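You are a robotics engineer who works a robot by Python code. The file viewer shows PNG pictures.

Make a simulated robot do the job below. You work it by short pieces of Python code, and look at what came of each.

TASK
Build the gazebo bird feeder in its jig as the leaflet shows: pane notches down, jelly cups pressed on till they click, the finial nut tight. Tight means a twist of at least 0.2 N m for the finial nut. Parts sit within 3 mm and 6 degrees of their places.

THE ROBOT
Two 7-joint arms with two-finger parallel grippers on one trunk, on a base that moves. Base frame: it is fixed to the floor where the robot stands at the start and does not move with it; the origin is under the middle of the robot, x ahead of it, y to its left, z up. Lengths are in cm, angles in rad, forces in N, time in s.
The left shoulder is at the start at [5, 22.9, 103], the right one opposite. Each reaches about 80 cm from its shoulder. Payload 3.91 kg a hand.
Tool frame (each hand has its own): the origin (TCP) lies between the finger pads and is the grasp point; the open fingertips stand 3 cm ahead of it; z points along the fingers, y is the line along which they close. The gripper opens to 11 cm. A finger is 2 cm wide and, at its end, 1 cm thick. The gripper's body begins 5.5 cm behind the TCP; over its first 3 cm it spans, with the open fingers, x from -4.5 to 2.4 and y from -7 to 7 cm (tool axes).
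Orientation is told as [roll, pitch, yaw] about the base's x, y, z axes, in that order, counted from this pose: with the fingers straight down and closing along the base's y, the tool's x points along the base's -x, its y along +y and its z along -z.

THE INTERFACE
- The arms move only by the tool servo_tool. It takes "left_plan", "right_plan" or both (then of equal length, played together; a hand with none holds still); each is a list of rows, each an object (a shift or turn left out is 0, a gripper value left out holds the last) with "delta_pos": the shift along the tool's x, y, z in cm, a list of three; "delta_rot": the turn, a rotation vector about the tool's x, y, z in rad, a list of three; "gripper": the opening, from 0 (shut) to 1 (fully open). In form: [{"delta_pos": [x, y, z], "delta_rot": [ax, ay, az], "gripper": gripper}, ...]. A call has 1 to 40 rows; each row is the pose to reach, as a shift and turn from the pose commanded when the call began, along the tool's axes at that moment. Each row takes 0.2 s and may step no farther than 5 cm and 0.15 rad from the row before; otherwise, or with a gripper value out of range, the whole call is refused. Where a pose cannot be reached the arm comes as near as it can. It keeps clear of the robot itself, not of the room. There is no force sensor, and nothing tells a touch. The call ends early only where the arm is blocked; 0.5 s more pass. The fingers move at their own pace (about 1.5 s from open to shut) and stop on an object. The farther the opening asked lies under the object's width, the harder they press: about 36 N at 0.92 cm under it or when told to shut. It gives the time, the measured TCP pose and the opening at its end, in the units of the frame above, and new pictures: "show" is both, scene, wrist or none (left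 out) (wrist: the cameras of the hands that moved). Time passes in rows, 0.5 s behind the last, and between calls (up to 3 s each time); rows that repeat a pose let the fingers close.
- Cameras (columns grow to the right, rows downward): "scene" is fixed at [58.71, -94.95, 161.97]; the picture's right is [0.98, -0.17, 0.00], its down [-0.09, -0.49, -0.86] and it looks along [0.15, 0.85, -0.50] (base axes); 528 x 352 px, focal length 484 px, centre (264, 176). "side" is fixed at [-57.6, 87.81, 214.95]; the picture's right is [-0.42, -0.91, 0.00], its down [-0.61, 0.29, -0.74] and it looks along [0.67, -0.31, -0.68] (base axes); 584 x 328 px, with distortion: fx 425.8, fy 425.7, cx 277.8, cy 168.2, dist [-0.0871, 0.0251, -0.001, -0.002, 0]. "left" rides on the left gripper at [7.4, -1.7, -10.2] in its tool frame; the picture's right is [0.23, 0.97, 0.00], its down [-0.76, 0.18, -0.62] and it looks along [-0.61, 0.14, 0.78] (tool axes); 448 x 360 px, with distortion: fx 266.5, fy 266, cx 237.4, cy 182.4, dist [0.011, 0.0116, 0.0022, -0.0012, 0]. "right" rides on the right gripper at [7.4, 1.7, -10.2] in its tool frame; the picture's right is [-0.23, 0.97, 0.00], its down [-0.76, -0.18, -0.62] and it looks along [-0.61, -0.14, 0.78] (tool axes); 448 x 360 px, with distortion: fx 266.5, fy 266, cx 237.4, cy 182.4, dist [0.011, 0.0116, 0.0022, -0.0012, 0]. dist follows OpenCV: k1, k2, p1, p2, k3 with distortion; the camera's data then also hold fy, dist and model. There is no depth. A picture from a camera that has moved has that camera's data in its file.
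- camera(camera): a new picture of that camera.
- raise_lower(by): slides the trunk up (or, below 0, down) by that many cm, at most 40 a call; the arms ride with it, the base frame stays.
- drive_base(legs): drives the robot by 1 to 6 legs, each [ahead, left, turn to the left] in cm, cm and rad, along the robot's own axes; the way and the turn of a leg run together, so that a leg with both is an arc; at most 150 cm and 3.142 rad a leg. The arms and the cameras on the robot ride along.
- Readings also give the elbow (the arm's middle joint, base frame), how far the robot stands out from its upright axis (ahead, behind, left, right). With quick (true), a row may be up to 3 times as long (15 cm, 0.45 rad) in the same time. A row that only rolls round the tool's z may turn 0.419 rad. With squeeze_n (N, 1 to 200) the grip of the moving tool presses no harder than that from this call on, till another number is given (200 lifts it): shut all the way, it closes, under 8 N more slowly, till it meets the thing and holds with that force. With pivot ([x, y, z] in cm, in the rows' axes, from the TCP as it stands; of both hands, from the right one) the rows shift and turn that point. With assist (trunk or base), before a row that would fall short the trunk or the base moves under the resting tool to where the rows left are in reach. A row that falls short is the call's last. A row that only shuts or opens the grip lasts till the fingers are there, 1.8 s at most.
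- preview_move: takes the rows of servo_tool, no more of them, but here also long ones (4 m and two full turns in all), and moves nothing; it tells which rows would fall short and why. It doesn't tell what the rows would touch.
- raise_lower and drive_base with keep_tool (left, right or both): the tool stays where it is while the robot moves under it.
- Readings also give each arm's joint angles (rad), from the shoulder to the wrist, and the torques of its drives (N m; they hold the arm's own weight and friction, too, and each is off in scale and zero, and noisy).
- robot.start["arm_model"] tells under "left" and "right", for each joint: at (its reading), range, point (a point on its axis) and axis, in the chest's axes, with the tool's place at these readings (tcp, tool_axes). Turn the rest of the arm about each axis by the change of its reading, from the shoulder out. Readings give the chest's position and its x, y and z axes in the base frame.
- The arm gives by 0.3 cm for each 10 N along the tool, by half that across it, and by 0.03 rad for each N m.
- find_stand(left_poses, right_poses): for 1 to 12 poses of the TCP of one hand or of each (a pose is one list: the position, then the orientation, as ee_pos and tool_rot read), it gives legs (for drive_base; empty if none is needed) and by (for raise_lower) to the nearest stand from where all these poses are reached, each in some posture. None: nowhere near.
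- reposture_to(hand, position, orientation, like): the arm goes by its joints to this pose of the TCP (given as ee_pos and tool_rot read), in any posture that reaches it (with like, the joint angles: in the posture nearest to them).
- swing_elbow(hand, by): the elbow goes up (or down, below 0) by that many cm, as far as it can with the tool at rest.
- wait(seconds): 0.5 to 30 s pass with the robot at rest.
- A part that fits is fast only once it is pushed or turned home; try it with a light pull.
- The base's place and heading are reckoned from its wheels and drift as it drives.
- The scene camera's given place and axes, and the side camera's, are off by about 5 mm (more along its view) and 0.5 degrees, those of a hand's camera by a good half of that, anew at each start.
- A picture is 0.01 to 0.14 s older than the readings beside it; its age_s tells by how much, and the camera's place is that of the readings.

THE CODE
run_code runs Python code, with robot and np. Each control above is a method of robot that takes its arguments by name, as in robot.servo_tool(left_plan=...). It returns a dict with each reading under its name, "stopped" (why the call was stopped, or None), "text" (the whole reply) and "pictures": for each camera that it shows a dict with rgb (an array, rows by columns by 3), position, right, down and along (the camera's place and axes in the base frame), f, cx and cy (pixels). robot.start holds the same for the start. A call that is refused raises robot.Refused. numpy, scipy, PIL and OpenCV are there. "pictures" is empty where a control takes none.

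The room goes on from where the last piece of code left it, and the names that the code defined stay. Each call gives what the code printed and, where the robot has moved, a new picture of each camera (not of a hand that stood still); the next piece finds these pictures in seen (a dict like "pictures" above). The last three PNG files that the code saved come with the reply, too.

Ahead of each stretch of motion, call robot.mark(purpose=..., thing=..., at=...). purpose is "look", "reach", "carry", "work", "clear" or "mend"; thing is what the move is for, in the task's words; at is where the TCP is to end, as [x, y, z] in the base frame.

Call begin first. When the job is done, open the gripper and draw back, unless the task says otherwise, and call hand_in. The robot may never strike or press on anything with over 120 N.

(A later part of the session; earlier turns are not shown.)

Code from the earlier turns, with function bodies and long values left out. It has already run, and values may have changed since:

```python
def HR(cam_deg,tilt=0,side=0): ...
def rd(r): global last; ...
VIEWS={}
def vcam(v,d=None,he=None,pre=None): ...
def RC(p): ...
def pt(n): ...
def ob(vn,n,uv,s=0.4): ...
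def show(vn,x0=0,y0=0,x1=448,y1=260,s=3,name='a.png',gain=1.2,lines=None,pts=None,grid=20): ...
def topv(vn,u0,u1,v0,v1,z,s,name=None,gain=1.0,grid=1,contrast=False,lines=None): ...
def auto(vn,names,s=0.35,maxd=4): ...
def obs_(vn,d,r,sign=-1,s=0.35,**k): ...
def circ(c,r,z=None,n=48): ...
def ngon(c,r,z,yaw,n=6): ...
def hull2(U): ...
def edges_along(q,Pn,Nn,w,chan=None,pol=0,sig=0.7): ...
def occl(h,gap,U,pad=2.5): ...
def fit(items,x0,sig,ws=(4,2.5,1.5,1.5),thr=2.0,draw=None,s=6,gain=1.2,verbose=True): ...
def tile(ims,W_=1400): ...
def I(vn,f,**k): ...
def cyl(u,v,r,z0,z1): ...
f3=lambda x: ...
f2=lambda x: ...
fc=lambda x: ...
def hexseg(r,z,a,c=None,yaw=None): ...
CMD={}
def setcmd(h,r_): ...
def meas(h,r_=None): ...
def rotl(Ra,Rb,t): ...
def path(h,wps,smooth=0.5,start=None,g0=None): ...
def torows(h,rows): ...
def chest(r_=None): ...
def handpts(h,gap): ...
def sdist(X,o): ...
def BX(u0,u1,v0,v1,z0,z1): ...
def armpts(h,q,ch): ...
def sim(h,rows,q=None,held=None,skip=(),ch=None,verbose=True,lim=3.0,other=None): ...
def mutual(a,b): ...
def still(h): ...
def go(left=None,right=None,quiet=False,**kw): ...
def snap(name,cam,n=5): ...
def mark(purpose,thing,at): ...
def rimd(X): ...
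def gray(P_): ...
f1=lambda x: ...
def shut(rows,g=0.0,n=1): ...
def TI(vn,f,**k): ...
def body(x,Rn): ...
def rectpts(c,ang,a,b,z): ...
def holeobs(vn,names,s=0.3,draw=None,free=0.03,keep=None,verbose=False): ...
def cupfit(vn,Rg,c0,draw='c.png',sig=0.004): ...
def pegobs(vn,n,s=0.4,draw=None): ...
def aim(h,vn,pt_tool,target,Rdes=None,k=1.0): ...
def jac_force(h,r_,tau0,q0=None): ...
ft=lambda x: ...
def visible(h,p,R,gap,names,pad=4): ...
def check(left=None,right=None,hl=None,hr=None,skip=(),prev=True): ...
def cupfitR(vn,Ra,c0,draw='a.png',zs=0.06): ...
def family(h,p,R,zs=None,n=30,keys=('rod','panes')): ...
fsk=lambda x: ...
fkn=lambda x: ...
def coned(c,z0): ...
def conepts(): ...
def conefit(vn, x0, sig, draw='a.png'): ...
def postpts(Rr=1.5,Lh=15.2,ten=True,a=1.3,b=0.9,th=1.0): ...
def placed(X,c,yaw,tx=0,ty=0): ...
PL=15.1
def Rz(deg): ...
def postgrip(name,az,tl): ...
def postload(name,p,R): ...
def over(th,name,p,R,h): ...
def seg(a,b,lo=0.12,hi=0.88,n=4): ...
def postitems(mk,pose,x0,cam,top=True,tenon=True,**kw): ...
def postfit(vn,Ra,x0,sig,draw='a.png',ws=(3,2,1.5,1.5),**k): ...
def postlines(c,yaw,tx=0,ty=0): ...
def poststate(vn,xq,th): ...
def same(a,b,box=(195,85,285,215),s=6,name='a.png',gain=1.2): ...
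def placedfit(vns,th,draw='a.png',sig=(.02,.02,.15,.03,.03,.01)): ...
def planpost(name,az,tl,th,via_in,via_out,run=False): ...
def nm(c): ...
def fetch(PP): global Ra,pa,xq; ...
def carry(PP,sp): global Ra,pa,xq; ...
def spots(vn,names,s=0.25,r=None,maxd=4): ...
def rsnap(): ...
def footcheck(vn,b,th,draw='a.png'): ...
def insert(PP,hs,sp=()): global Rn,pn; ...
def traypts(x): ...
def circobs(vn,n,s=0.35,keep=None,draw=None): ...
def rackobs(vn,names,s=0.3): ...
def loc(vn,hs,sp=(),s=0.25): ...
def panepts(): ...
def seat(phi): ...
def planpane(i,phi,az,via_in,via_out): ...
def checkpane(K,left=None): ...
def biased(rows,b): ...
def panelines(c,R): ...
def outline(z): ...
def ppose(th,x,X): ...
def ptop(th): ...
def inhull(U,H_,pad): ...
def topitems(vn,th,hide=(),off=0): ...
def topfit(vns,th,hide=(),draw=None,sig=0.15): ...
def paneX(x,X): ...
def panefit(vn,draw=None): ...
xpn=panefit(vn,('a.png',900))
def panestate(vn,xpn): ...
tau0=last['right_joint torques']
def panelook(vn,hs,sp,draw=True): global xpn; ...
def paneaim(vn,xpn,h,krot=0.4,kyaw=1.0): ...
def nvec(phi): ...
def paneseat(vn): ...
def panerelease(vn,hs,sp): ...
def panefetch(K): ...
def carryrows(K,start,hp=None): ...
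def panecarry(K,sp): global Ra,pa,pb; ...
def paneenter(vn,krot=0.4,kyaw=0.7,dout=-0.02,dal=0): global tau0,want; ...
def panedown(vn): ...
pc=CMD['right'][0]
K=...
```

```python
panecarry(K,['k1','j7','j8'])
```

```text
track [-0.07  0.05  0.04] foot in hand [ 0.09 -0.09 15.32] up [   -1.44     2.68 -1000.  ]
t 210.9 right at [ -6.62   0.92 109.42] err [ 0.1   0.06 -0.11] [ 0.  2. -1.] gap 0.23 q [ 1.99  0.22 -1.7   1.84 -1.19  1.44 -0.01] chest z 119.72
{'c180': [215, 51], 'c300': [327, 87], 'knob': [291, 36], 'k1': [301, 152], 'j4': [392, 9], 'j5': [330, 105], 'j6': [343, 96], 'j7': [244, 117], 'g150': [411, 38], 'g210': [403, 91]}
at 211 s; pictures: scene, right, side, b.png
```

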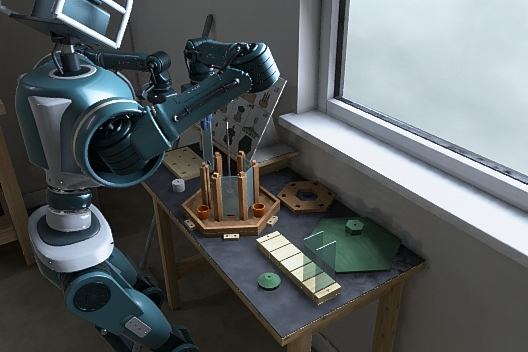

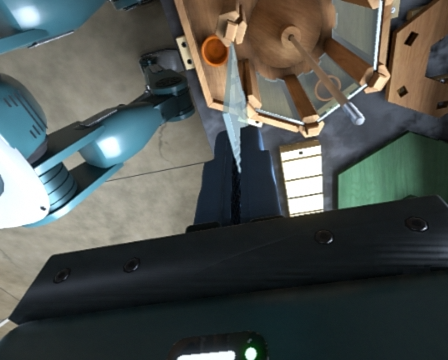

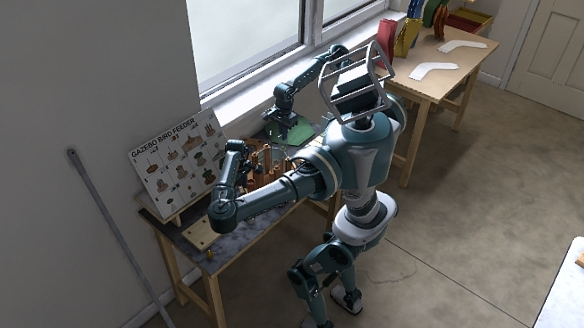

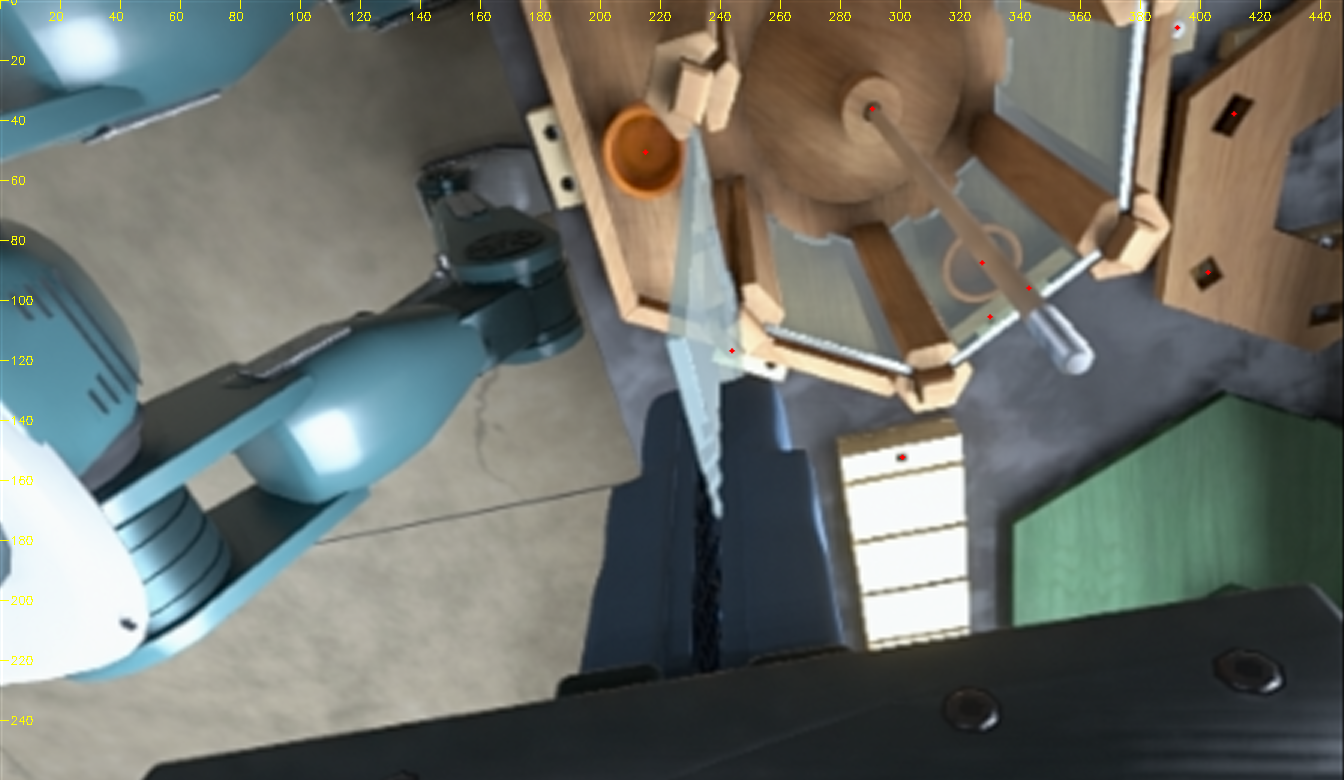

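```python
panelook(K['vh'],['g150','g210','c180'],['k1'])
print(xpn)
```

```text
fit [0.082, -0.033, 15.319, -0.002, -0.001, 0.001] +- [0.026, 0.012, 0.029, 0.001, 0.002, 0.004] n/mad [(42, 0.21), (15, 0.04), (13, 0.25), (11, 0.13), (21, 0.09), (20, 0.14), (3, 0.04)]
post 210 top offset [ 0.07 -0.01 -0.02]
post 150 top offset [0.04 0.   0.  ]
R74 foot-mid: out 0.131 along -0.025 z 1.42 rot need mrad [-2.1  1.7  5.8] span 7.51 track [ 0.06  0.13 -0.06]
[ 0.08 -0.03 15.32 -0.   -0.    0.  ]
at 211 s; pictures: a.png
```

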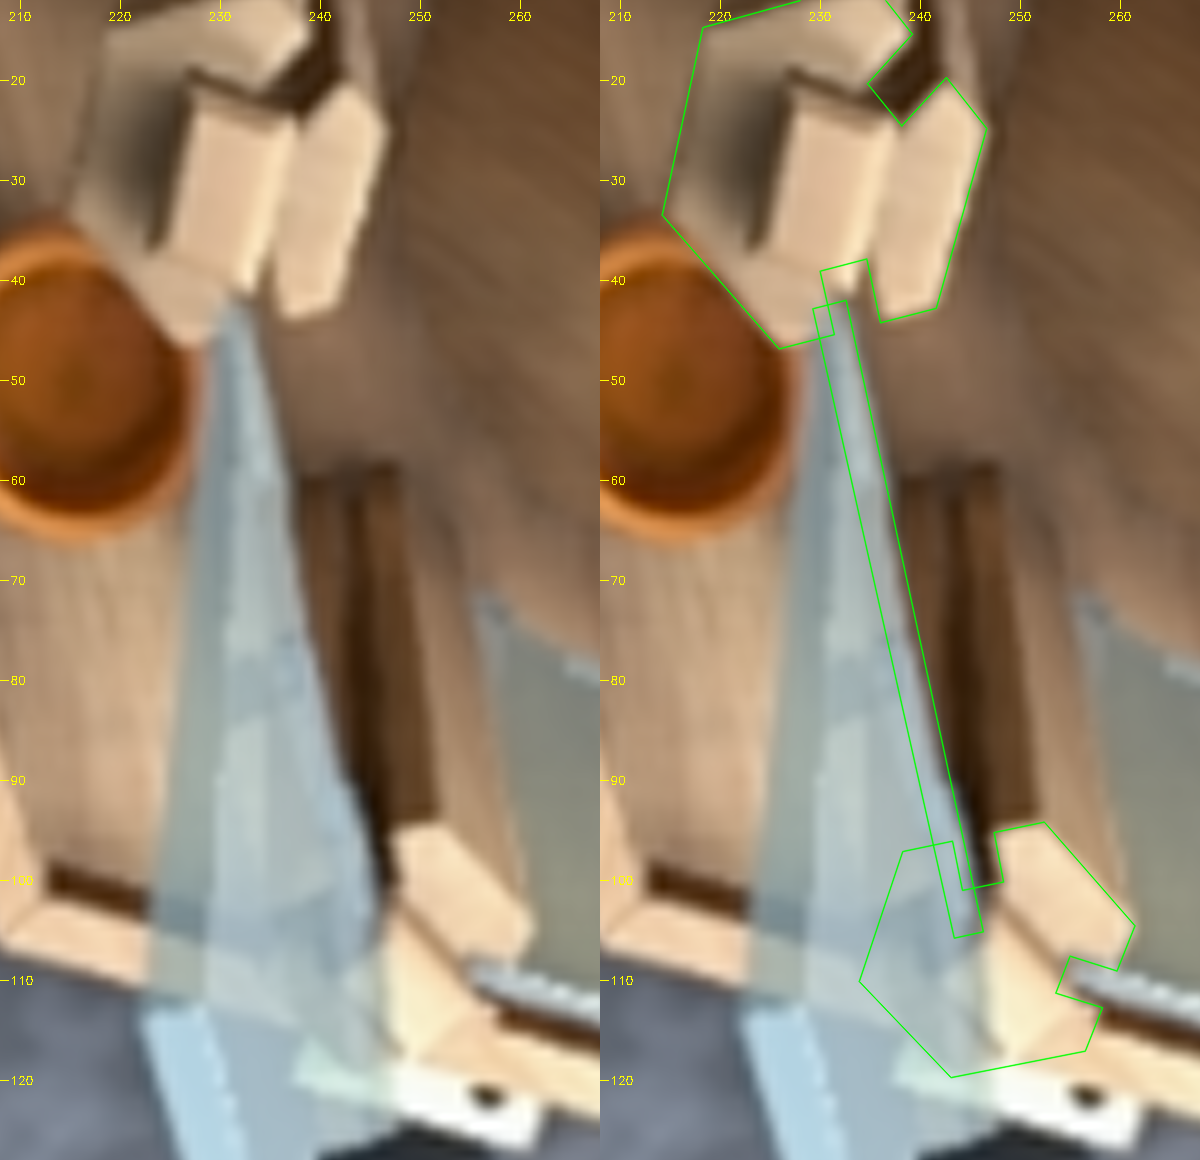

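```python
paneenter(K['vh'],dout=-0.005)
panelook(K['ve'],['g150','g210','c180'],['k1'])
print(xpn)
```

```text
R74 foot-mid: out 0.131 along -0.025 z 1.42 rot need mrad [-2.1  1.7  5.8] span 7.51 track [ 0.06  0.13 -0.06]
t 212.6 right at [ -6.7    1.02 107.85] err [-0.12  0.17  0.04] [ 1.  1. -6.] gap 0.23 q [ 1.96  0.22 -1.73  1.85 -1.22  1.41 -0.  ] chest z 119.72
force [0.66 0.8  0.34]
fit [0.084, -0.036, 15.322, -0.002, -0.001, 0.003] +- [0.026, 0.013, 0.029, 0.001, 0.002, 0.004] n/mad [(42, 0.12), (14, 0.08), (12, 0.27), (9, 0.09), (21, 0.07), (20, 0.13), (3, 0.08)]
post 210 top offset [ 0.05 -0.01 -0.02]
post 150 top offset [ 0.01  0.14 -0.  ]
R75 foot-mid: out 0.023 along 0.009 z -0.22 rot need mrad [-6.6 -0.1  9.5] span 7.65 track [0.02 0.17 0.02]
[ 0.08 -0.04 15.32 -0.   -0.    0.  ]
at 213 s; pictures: scene, right, side, a.png
```

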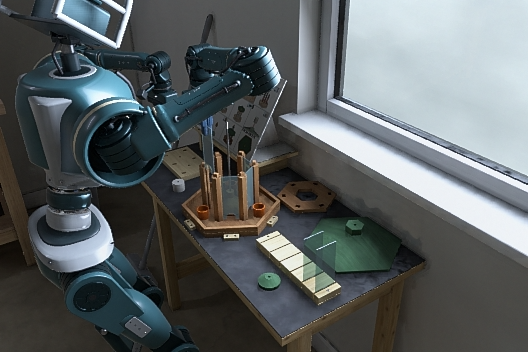

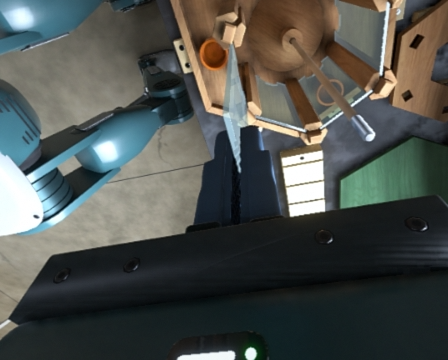

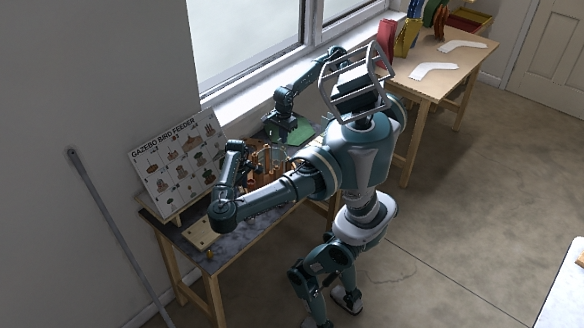

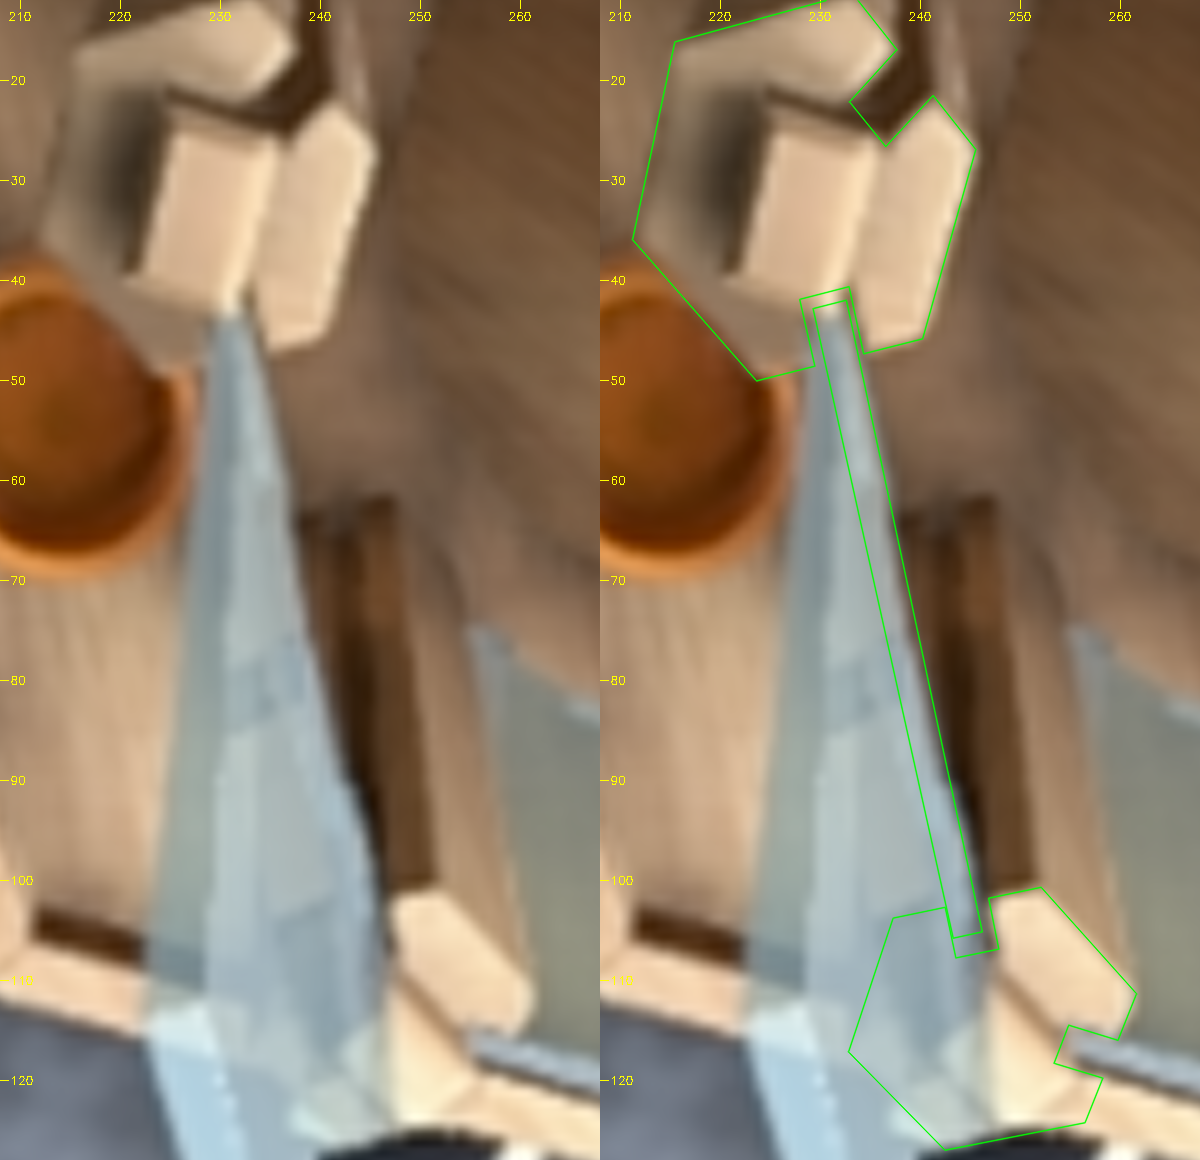

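```python
panedown(K['ve'])
```

```text
[-6.59  0.79 92.94] [ -6.58   0.85 107.81]
t 215.8 right at [-6.78  0.91 92.93] err [-0.19  0.12  0.19] [-1.  1. -6.] gap 0.23 q [ 1.72  0.15 -1.97  1.84 -1.52  1.17  0.08] chest z 119.73
force [-3.89  0.77 -7.52]
{'c180': [203, 94], 'c300': [372, 144], 'knob': [326, 79], 'j5': [368, 160], 'j6': [388, 148]}
foot - seat [-0.13 -0.07  0.01]
at 216 s; pictures: scene, right, side, b.png
```

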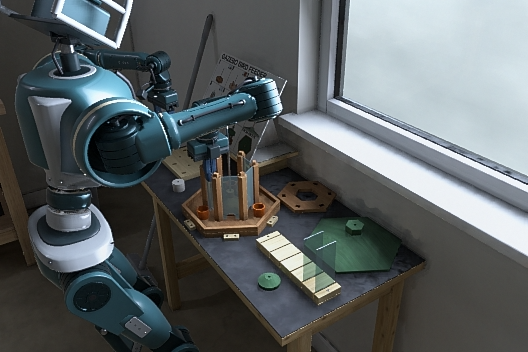

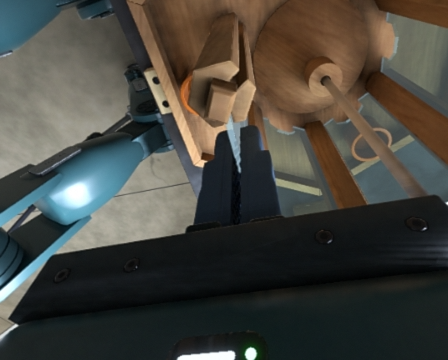

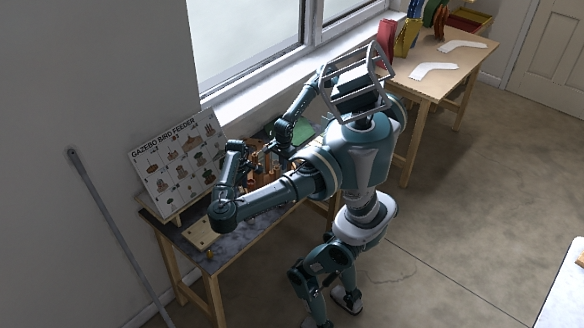

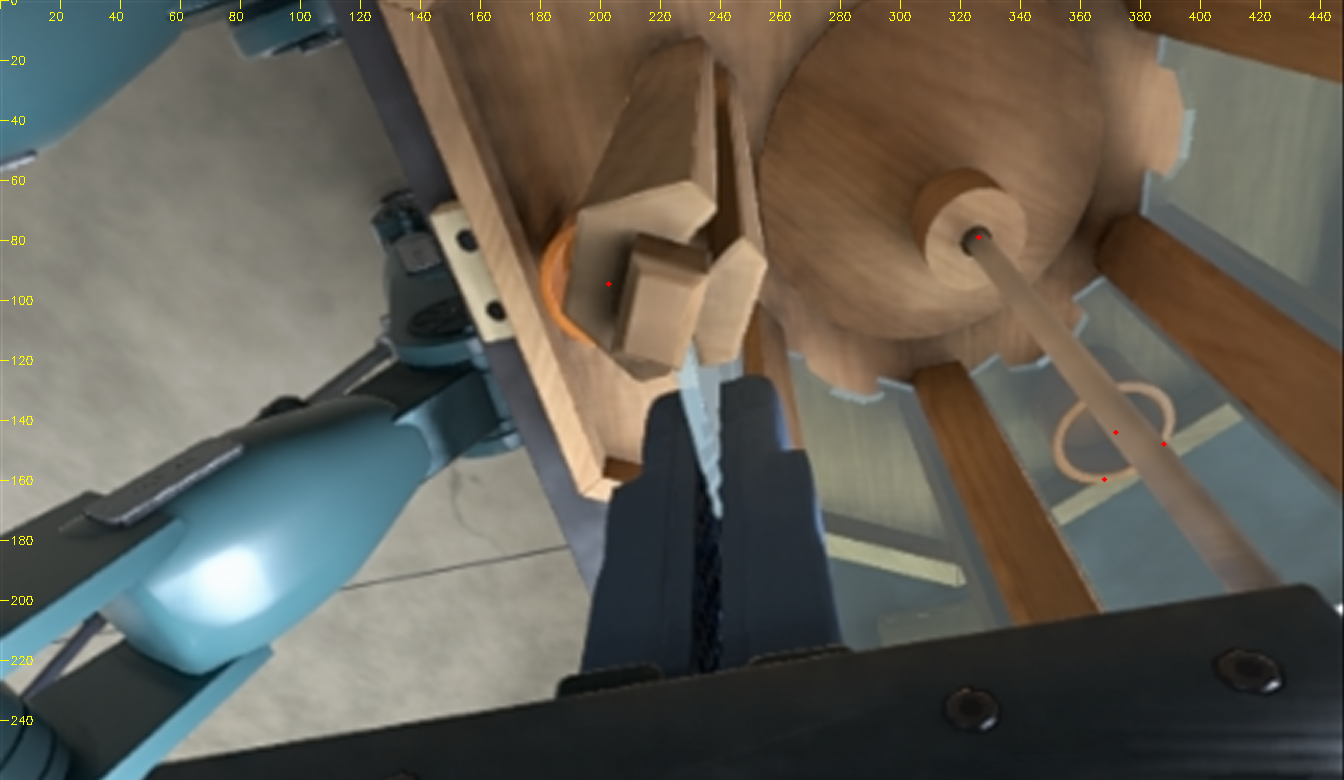

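```python
panerelease(K['vs'],['knob'],[])
pc=CMD['right'][0]
K=planpane(4,60,-30,[(pc+[0,0,6],None,dict(v=12)),((-7.2,-9,101),HR(85,0)),((-3,-28,100.5),HR(25,0))],lambda hp,Rh:[((4,-30,108),HR(10,0)),((8,-10,111.5),HR(0,0)),((7.5,2,112),HR(-22,0)),(hp+[1.2,-0.7,2.2],Rh)])
checkpane(K)
```

```text
foot - seat [-0.06 -0.01 -0.  ]
right 22 rows; ik err 0.01@0 margin(joint,row) (0.36, 4, 8) q [ 1.83  1.2  -2.18  1.78 -1.55  1.19  0.54] elbow [-25. -52. 122.] 
   near: {'rod/hand': (0.9, 0), 'P210/hand': (1.0, 2), 'P150/hand': (1.7, 0), 'K240/hand': (2.7, 0), 'K180/hand': (0.7, 0), 'k4/hand': (0.6, 21), 'k5/hand': (1.5, 21)}
   arms apart (11.5, 1)
   preview every row is in reach
right 22 rows; ik err 0.01@19 margin(joint,row) (0.35, 2, 18) q [ 2.02 -0.05 -1.9   1.29 -1.03  1.4   1.73] elbow [ -9. -21. 133.] 
   near: {'k5/hand': (2.6, 0), 'P330/load': (2.9, 14), 'P30/load': (0.5, 21), 'P90/load': (0.5, 21), 'K0/load': (2.2, 21)}
   arms apart (14.5, 21)
right 7 rows; ik err 0.01@0 margin(joint,row) (0.3, 2, 6) q [ 1.75 -0.11 -2.08  1.3  -1.22  1.12  1.8 ] elbow [ -7. -19. 124.] 
   near: {'rod/hand': (0.8, 6), 'rod/arm': (2.6, 6)}
   arms apart (13.2, 2)
at 217 s; pictures: scene, right, side
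```

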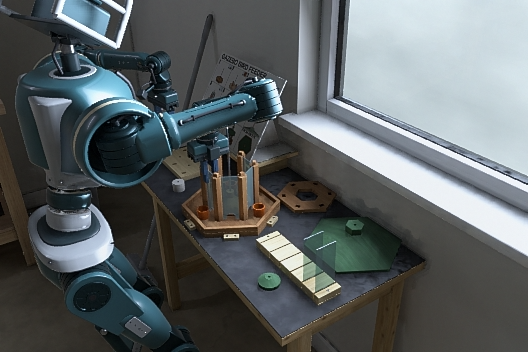

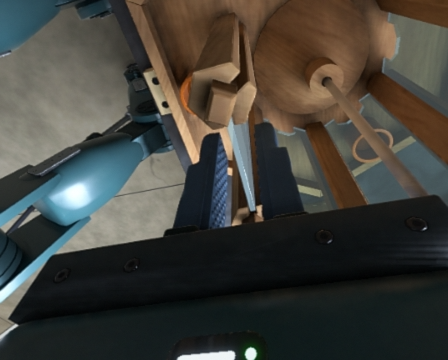

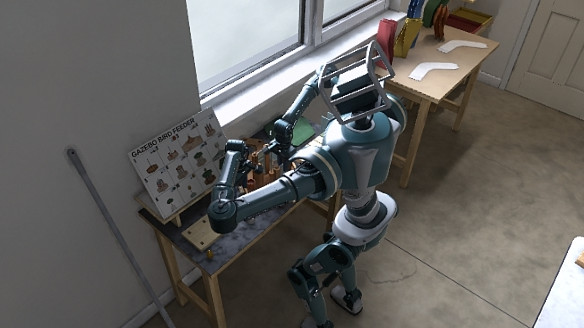

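```python
print(list(VIEWS.keys())[:12], list(VIEWS.keys())[-5:])
snap('S20','scene',4)
q=np.array(last['right_joint angles']); Ap,Ar,P=armpts('right',q,chest())
print(np.round(P,1)); print(np.unique(Ar)); print(np.round(np.c_[Ap,Ar],1))
cq=vcam('S20'); Ls=[]
def ring3(c,r,cq):
    a=np.linspace(0,2*np.pi,24); return c+r*(np.outer(np.cos(a),cq['right'])+np.outer(np.sin(a),cq['down']))
for c,r in zip(Ap,Ar): Ls.append(ring3(c,r,cq))
show('S20',120,50,330,230,5,'a.png',lines=Ls,pts=[pt('rodtop')]);
```

```text
['S', 'D', 'L0', 'L1', 'R1', 'L2', 'R2', 'L3', 'L4', 'L5', 'L6', 'L7'] ['R72', 'R73', 'R74', 'R75', 'R76']
[[-37.1 -17.2 119.7]
 [-37.2 -23.7 119.7]
 [-28.1 -25.2 121. ]
 [ -6.5 -26.8 123.4]
 [ -5.2 -17.8 119.8]
 [ -6.6   0.9 111.8]
 [ -6.6   0.9 106.3]]
[4.5  4.57 4.63 4.7  4.77 4.83 4.9  4.97 5.03 5.1  5.17 5.23 5.3  5.37 5.43 5.5 ]
[[-37.2 -23.7 119.7   5.5]
 [-35.1 -23.9 120.    5.5]
 [-33.1 -24.1 120.2   5.5]
 [-31.1 -24.3 120.5   5.5]
 [-29.  -24.5 120.7   5.5]
 [-27.  -24.7 121.    5.5]
 [-24.9 -24.9 121.2   5.5]
 [-22.9 -25.1 121.5   5.5]
 [-20.8 -25.3 121.7   5.5]
 [-18.8 -25.6 122.    5.5]
 [-16.7 -25.8 122.2   5.5]
 [-14.7 -26.  122.4   5.5]
 [-12.6 -26.2 122.7   5.5]
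 [-10.6 -26.4 122.9   5.5]
 [ -8.6 -26.6 123.2   5.5]
 [ -6.5 -26.8 123.4   5.5]
 [ -6.5 -26.8 123.4   5.5]
 [ -6.5 -25.  122.7   5.4]
 [ -6.5 -23.1 121.9   5.4]
 [ -6.5 -21.3 121.1   5.3]
 [ -6.5 -19.4 120.3   5.2]
 [ -6.5 -17.6 119.6   5.2]
 [ -6.5 -15.7 118.8   5.1]
 [ -6.6 -13.9 118.    5. ]
 [ -6.6 -12.  117.2   5. ]
 [ -6.6 -10.2 116.4   4.9]
 [ -6.6  -8.3 115.7   4.8]
 [ -6.6  -6.5 114.9   4.8]
 [ -6.6  -4.6 114.1   4.7]
 [ -6.6  -2.8 113.3   4.6]
 [ -6.6  -0.9 112.6   4.6]
 [ -6.6   0.9 111.8   4.5]]
at 217 s; pictures: a.png
```

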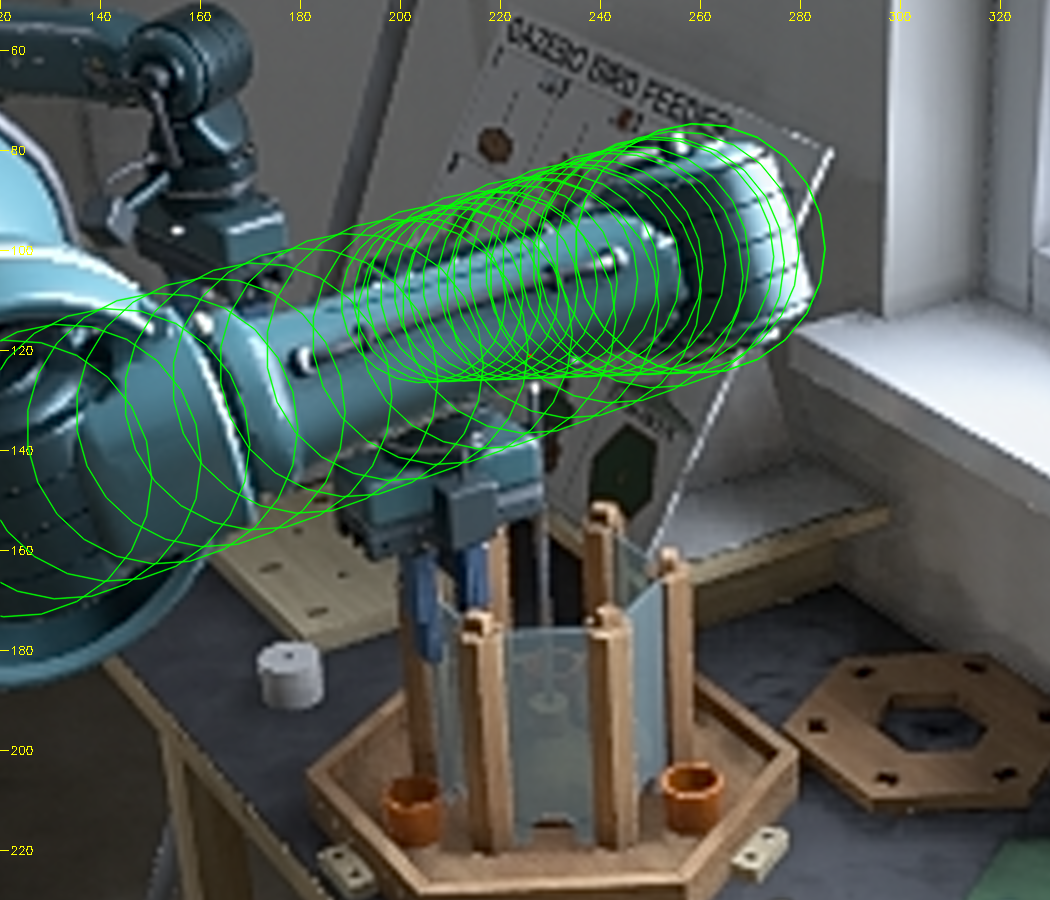

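```python
panefetch(K)
```

```text
t 221.3 right at [ -0.07 -39.6   91.76] err [-0.16  0.1  -0.05] [-2.  3. -1.] gap 2.43 q [ 1.84  1.21 -2.18  1.78 -1.55  1.2   0.54] chest z 119.47
gap 0.25
at 223 s; pictures: scene, right, side, c.png
```

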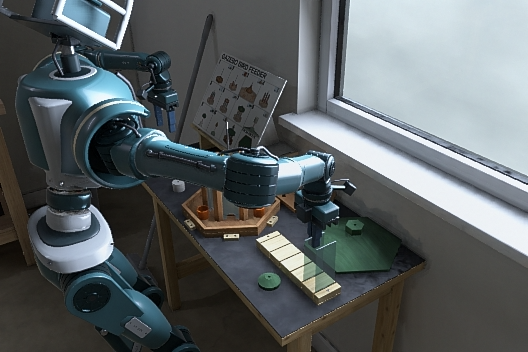

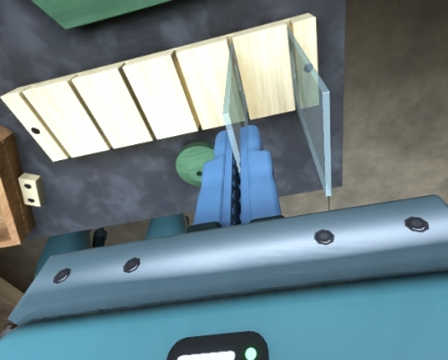

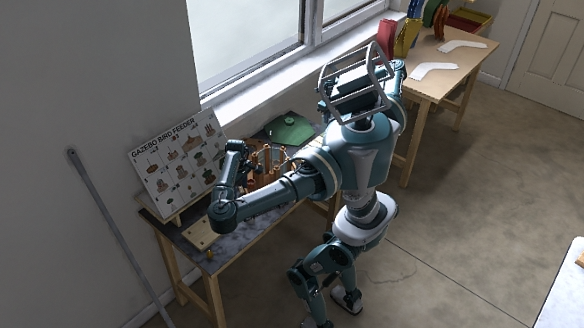

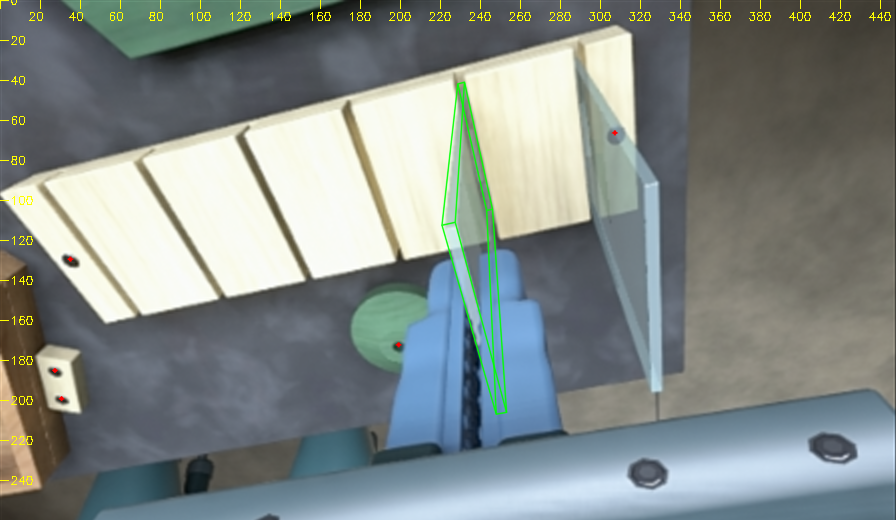

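```python
panecarry(K,['k1','j7','j8'])
```

```text
track [-0.09  0.07 -0.04] foot in hand [ 0.12 -0.05 15.24] up [   -1.77     1.45 -1000.  ]
t 227.6 right at [  2.88   6.69 109.52] err [-0.08  0.12  0.06] [2. 3. 1.] gap 0.25 q [ 2.02 -0.04 -1.88  1.29 -1.04  1.41  1.74] chest z 119.54
{'c60': [213, 49], 'c180': [326, 86], 'knob': [289, 35], 'sh1': [136, 48], 'r1': [141, 157], 'j1': [187, 60], 'j2': [182, 42]}
at 228 s; pictures: scene, right, side, b.png
```

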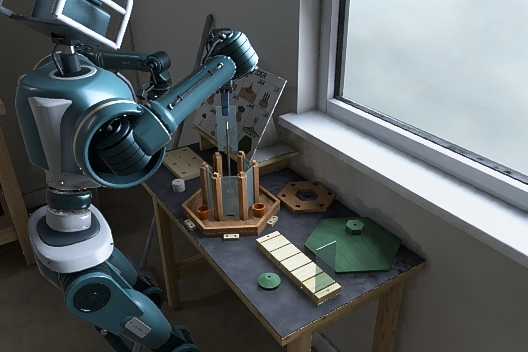

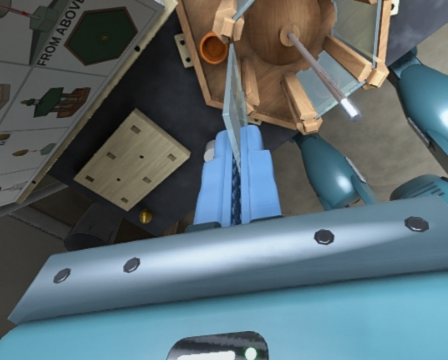

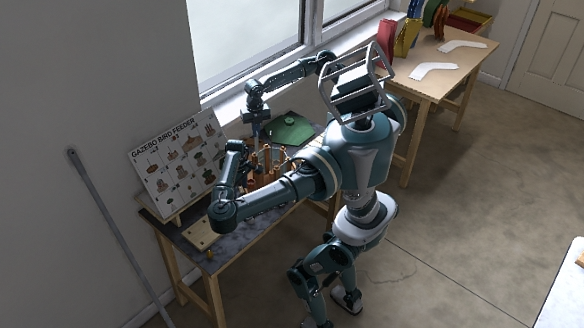

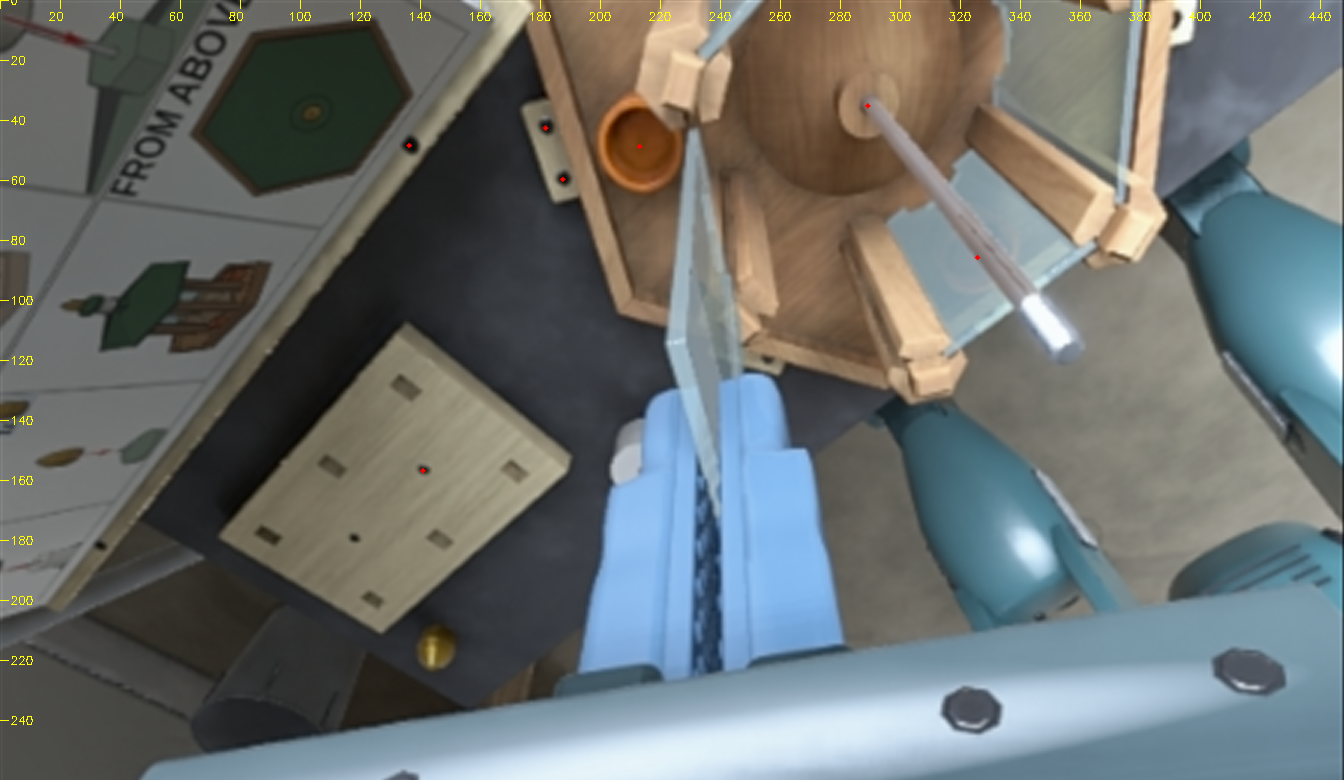

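```python
panelook(K['vh'],['c60'],['j1','j2','r1'])
panelook(K['vh'],['c60'],['j1','j2','r1'])
print(xpn)
```

```text
fit [0.072, -0.052, 15.235, -0.002, -0.003, 0.005] +- [0.026, 0.015, 0.029, 0.001, 0.002, 0.005] n/mad [(45, 0.11), (15, 0.09), (13, 0.44), (10, 0.58), (21, 0.3), (21, 0.17), (2, 0.21)]
post 90 top offset [-0.   -0.07 -0.02]
post 30 top offset [-0.    0.01  0.  ]
R78 foot-mid: out 0.009 along 0.310 z 1.55 rot need mrad [-0.8  0.9 14.1] span 7.46 track [-0.12  0.16  0.07]
fit [0.072, -0.052, 15.235, -0.002, -0.003, 0.005] +- [0.026, 0.015, 0.029, 0.001, 0.002, 0.005] n/mad [(45, 0.11), (15, 0.09), (13, 0.44), (10, 0.58), (21, 0.3), (21, 0.17), (2, 0.21)]
post 90 top offset [-0.01 -0.06 -0.03]
post 30 top offset [-0.    0.01  0.01]
R78 foot-mid: out 0.007 along 0.306 z 1.55 rot need mrad [-1.1  0.8 13.5] span 7.47 track [-0.12  0.16  0.07]
[ 0.07 -0.05 15.24 -0.   -0.    0.  ]
at 228 s; pictures: a.png
```

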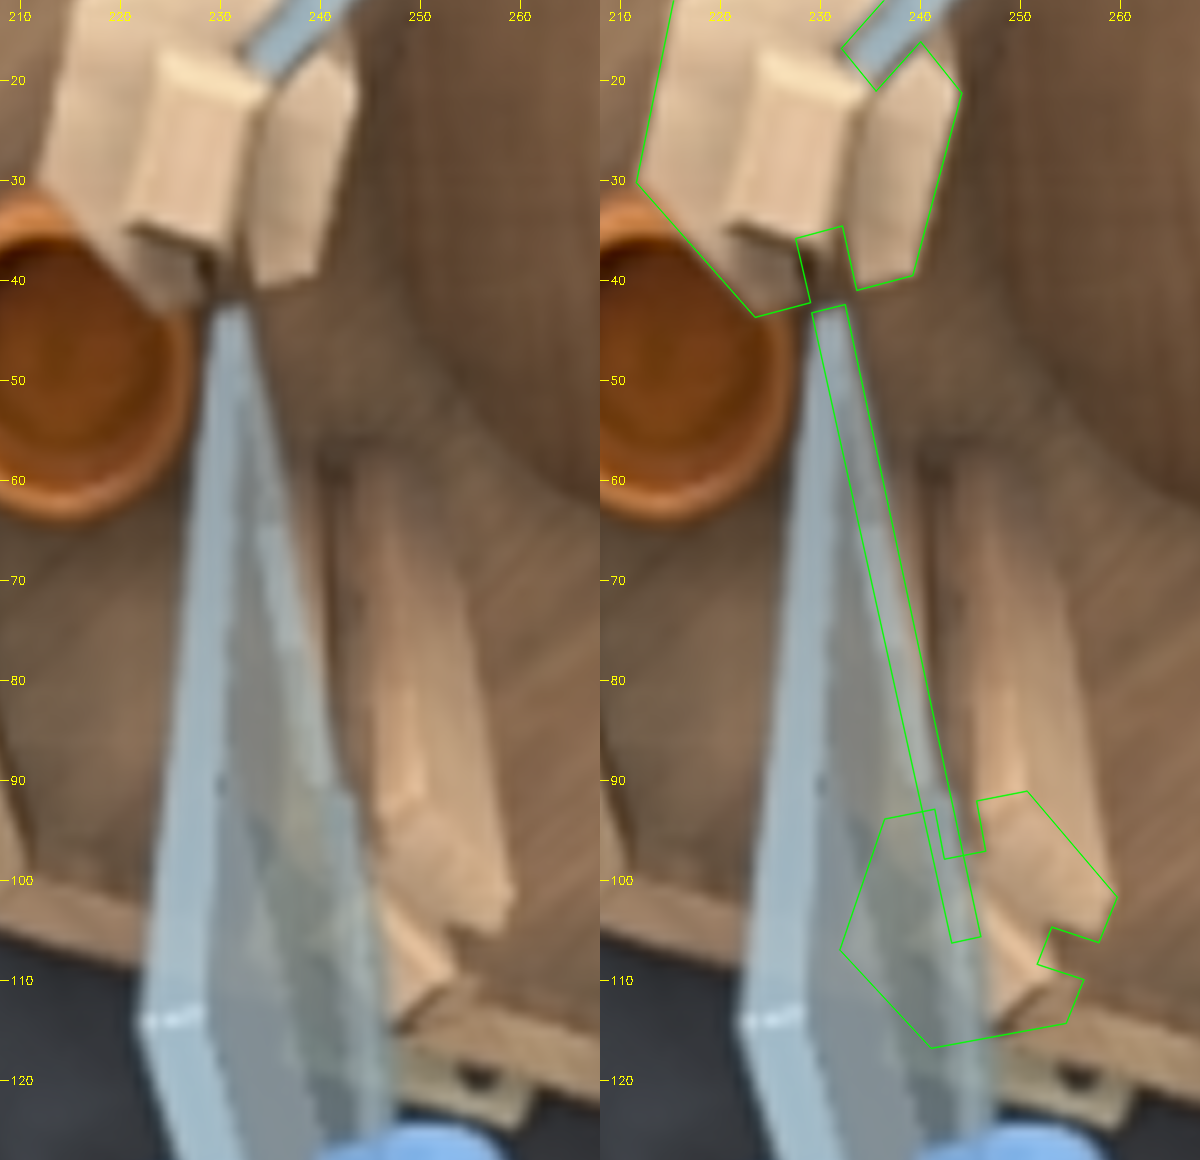

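```python
paneenter(K['vh'],dout=-0.015,kyaw=0.6)
panelook(K['ve'],['c60'],['j1','j2','r1'])
print(xpn)
```

```text
R78 foot-mid: out 0.007 along 0.306 z 1.55 rot need mrad [-1.1  0.8 13.5] span 7.47 track [-0.12  0.16  0.07]
t 229.3 right at [  3.25   6.61 107.87] err [0.03 0.21 0.26] [ 3.  0. -1.] gap 0.25 q [ 1.99 -0.04 -1.9   1.3  -1.06  1.38  1.74] chest z 119.5
force [ 0.06  0.67 -6.97]
fit [0.063, -0.017, 15.234, -0.0, -0.003, 0.001] +- [0.026, 0.014, 0.029, 0.001, 0.002, 0.004] n/mad [(45, 0.11), (15, 0.08), (12, 0.43), (11, 0.3), (21, 0.28), (21, 0.19), (3, 0.12)]
post 90 top offset [ 0.04 -0.07 -0.04]
post 30 top offset [ 0.22  0.09 -0.  ]
R79 foot-mid: out -0.033 along 0.049 z -0.04 rot need mrad [-1.7 10.2 24.1] span 7.58 track [-0.05  0.22  0.33]
[ 0.06 -0.02 15.23 -0.   -0.    0.  ]
at 229 s; pictures: scene, right, side, a.png
```

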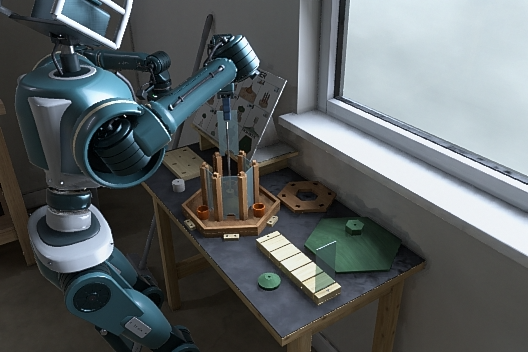

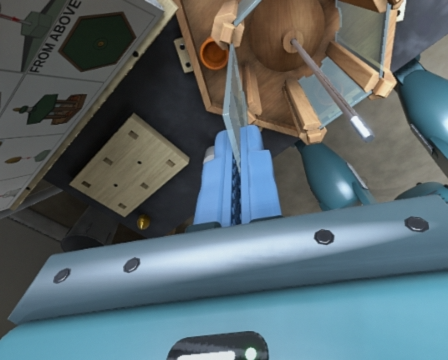

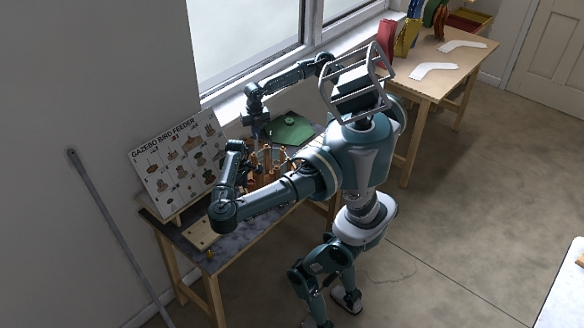

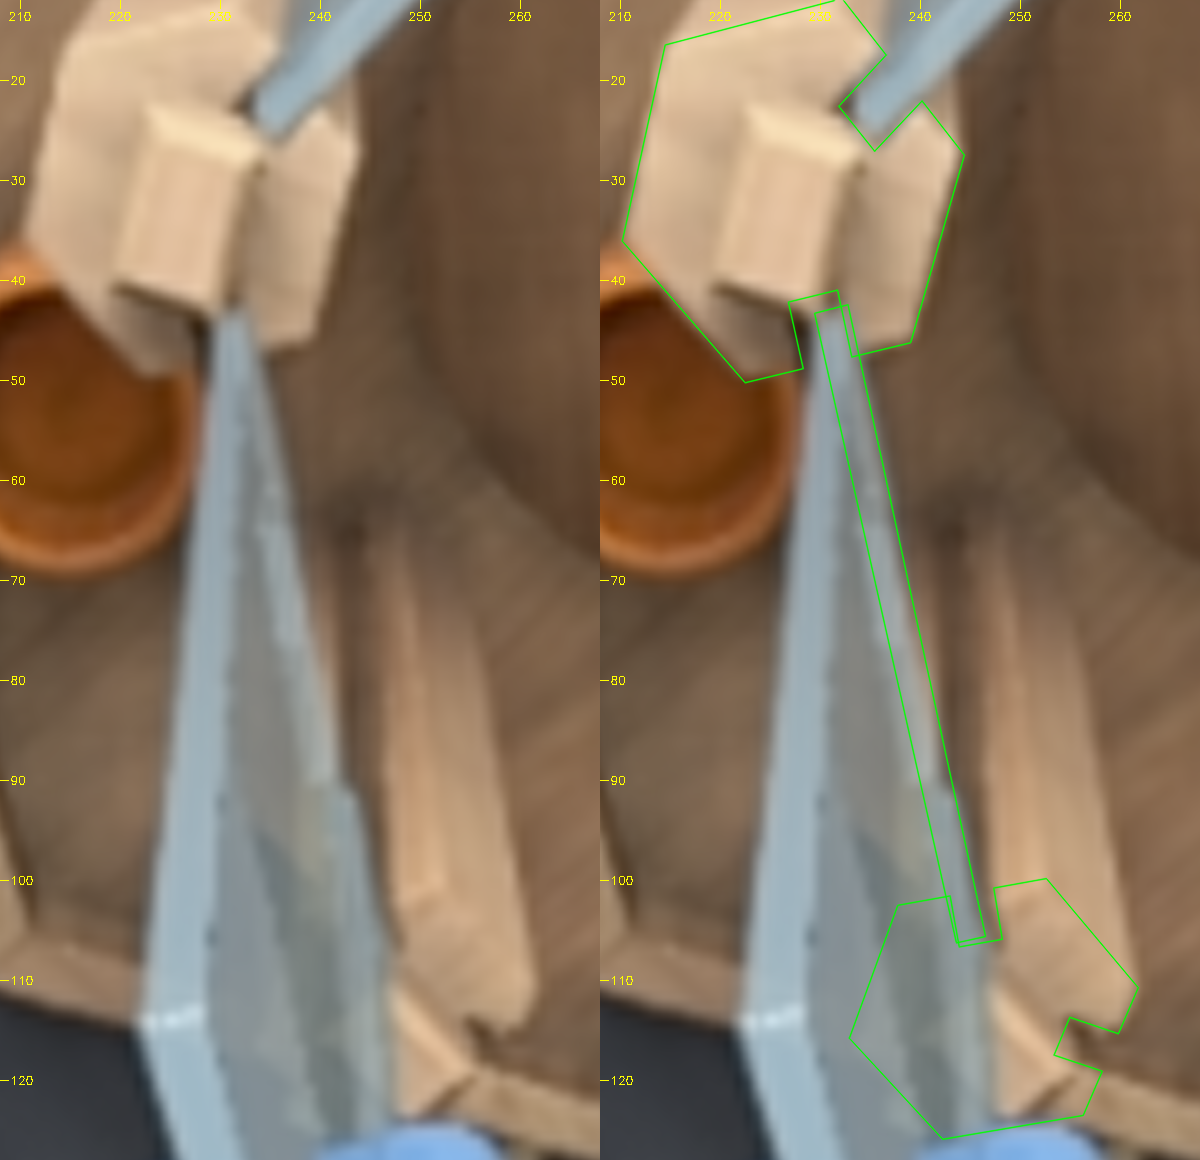

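```python
vn=K['ve']; pn,Rn,want=paneaim(vn,xpn,0.2,0.0,1.0); pn=pn+[0,0,0.26]
pc,Rc=CMD['right']; print(pc,pn)
mark('mend','pane',pn-[0,0,PL+0.2])
go(right=[(np.r_[pc[:2],pn[2]],Rc,0.0),(pn,Rn,0.0),(pn,Rn,0.0),(pn-[0,0,0.28],Rn,0.0),(pn-[0,0,0.55],Rn,0.0)]); K['ve']=nm('R'); snap(K['ve'],'right',8)
print('force',jac_force('right',last,tau0))
panelook(K['ve'],['c60'],['j1','j2','r1'])
```

```text
R79 foot-mid: out -0.033 along 0.049 z -0.04 rot need mrad [-1.7 10.2 24.1] span 7.58 track [-0.05  0.22  0.33]
[  3.22   6.4  107.61] [  3.28   6.4  108.1 ]
t 230.6 right at [  3.15   6.51 107.46] err [-0.13  0.11 -0.09] [2. 2. 0.] gap 0.25 q [ 1.98 -0.04 -1.9   1.3  -1.07  1.38  1.71] chest z 119.45
force [0.91 2.41 0.02]
fit [0.061, -0.036, 15.235, -0.002, -0.002, -0.0] +- [0.027, 0.016, 0.029, 0.001, 0.002, 0.005] n/mad [(45, 0.14), (15, 0.18), (12, 0.67), (9, 0.3), (21, 0.22), (21, 0.19), (2, 0.98)]
post 90 top offset [ 0.06 -0.09 -0.04]
post 30 top offset [ 0.3  -0.02  0.  ]
R80 foot-mid: out -0.011 along 0.031 z -0.44 rot need mrad [ 2.4 12.4 -8.9] span 7.68 track [-0.01  0.17 -0.02]
at 231 s; pictures: scene, right, side, a.png
```

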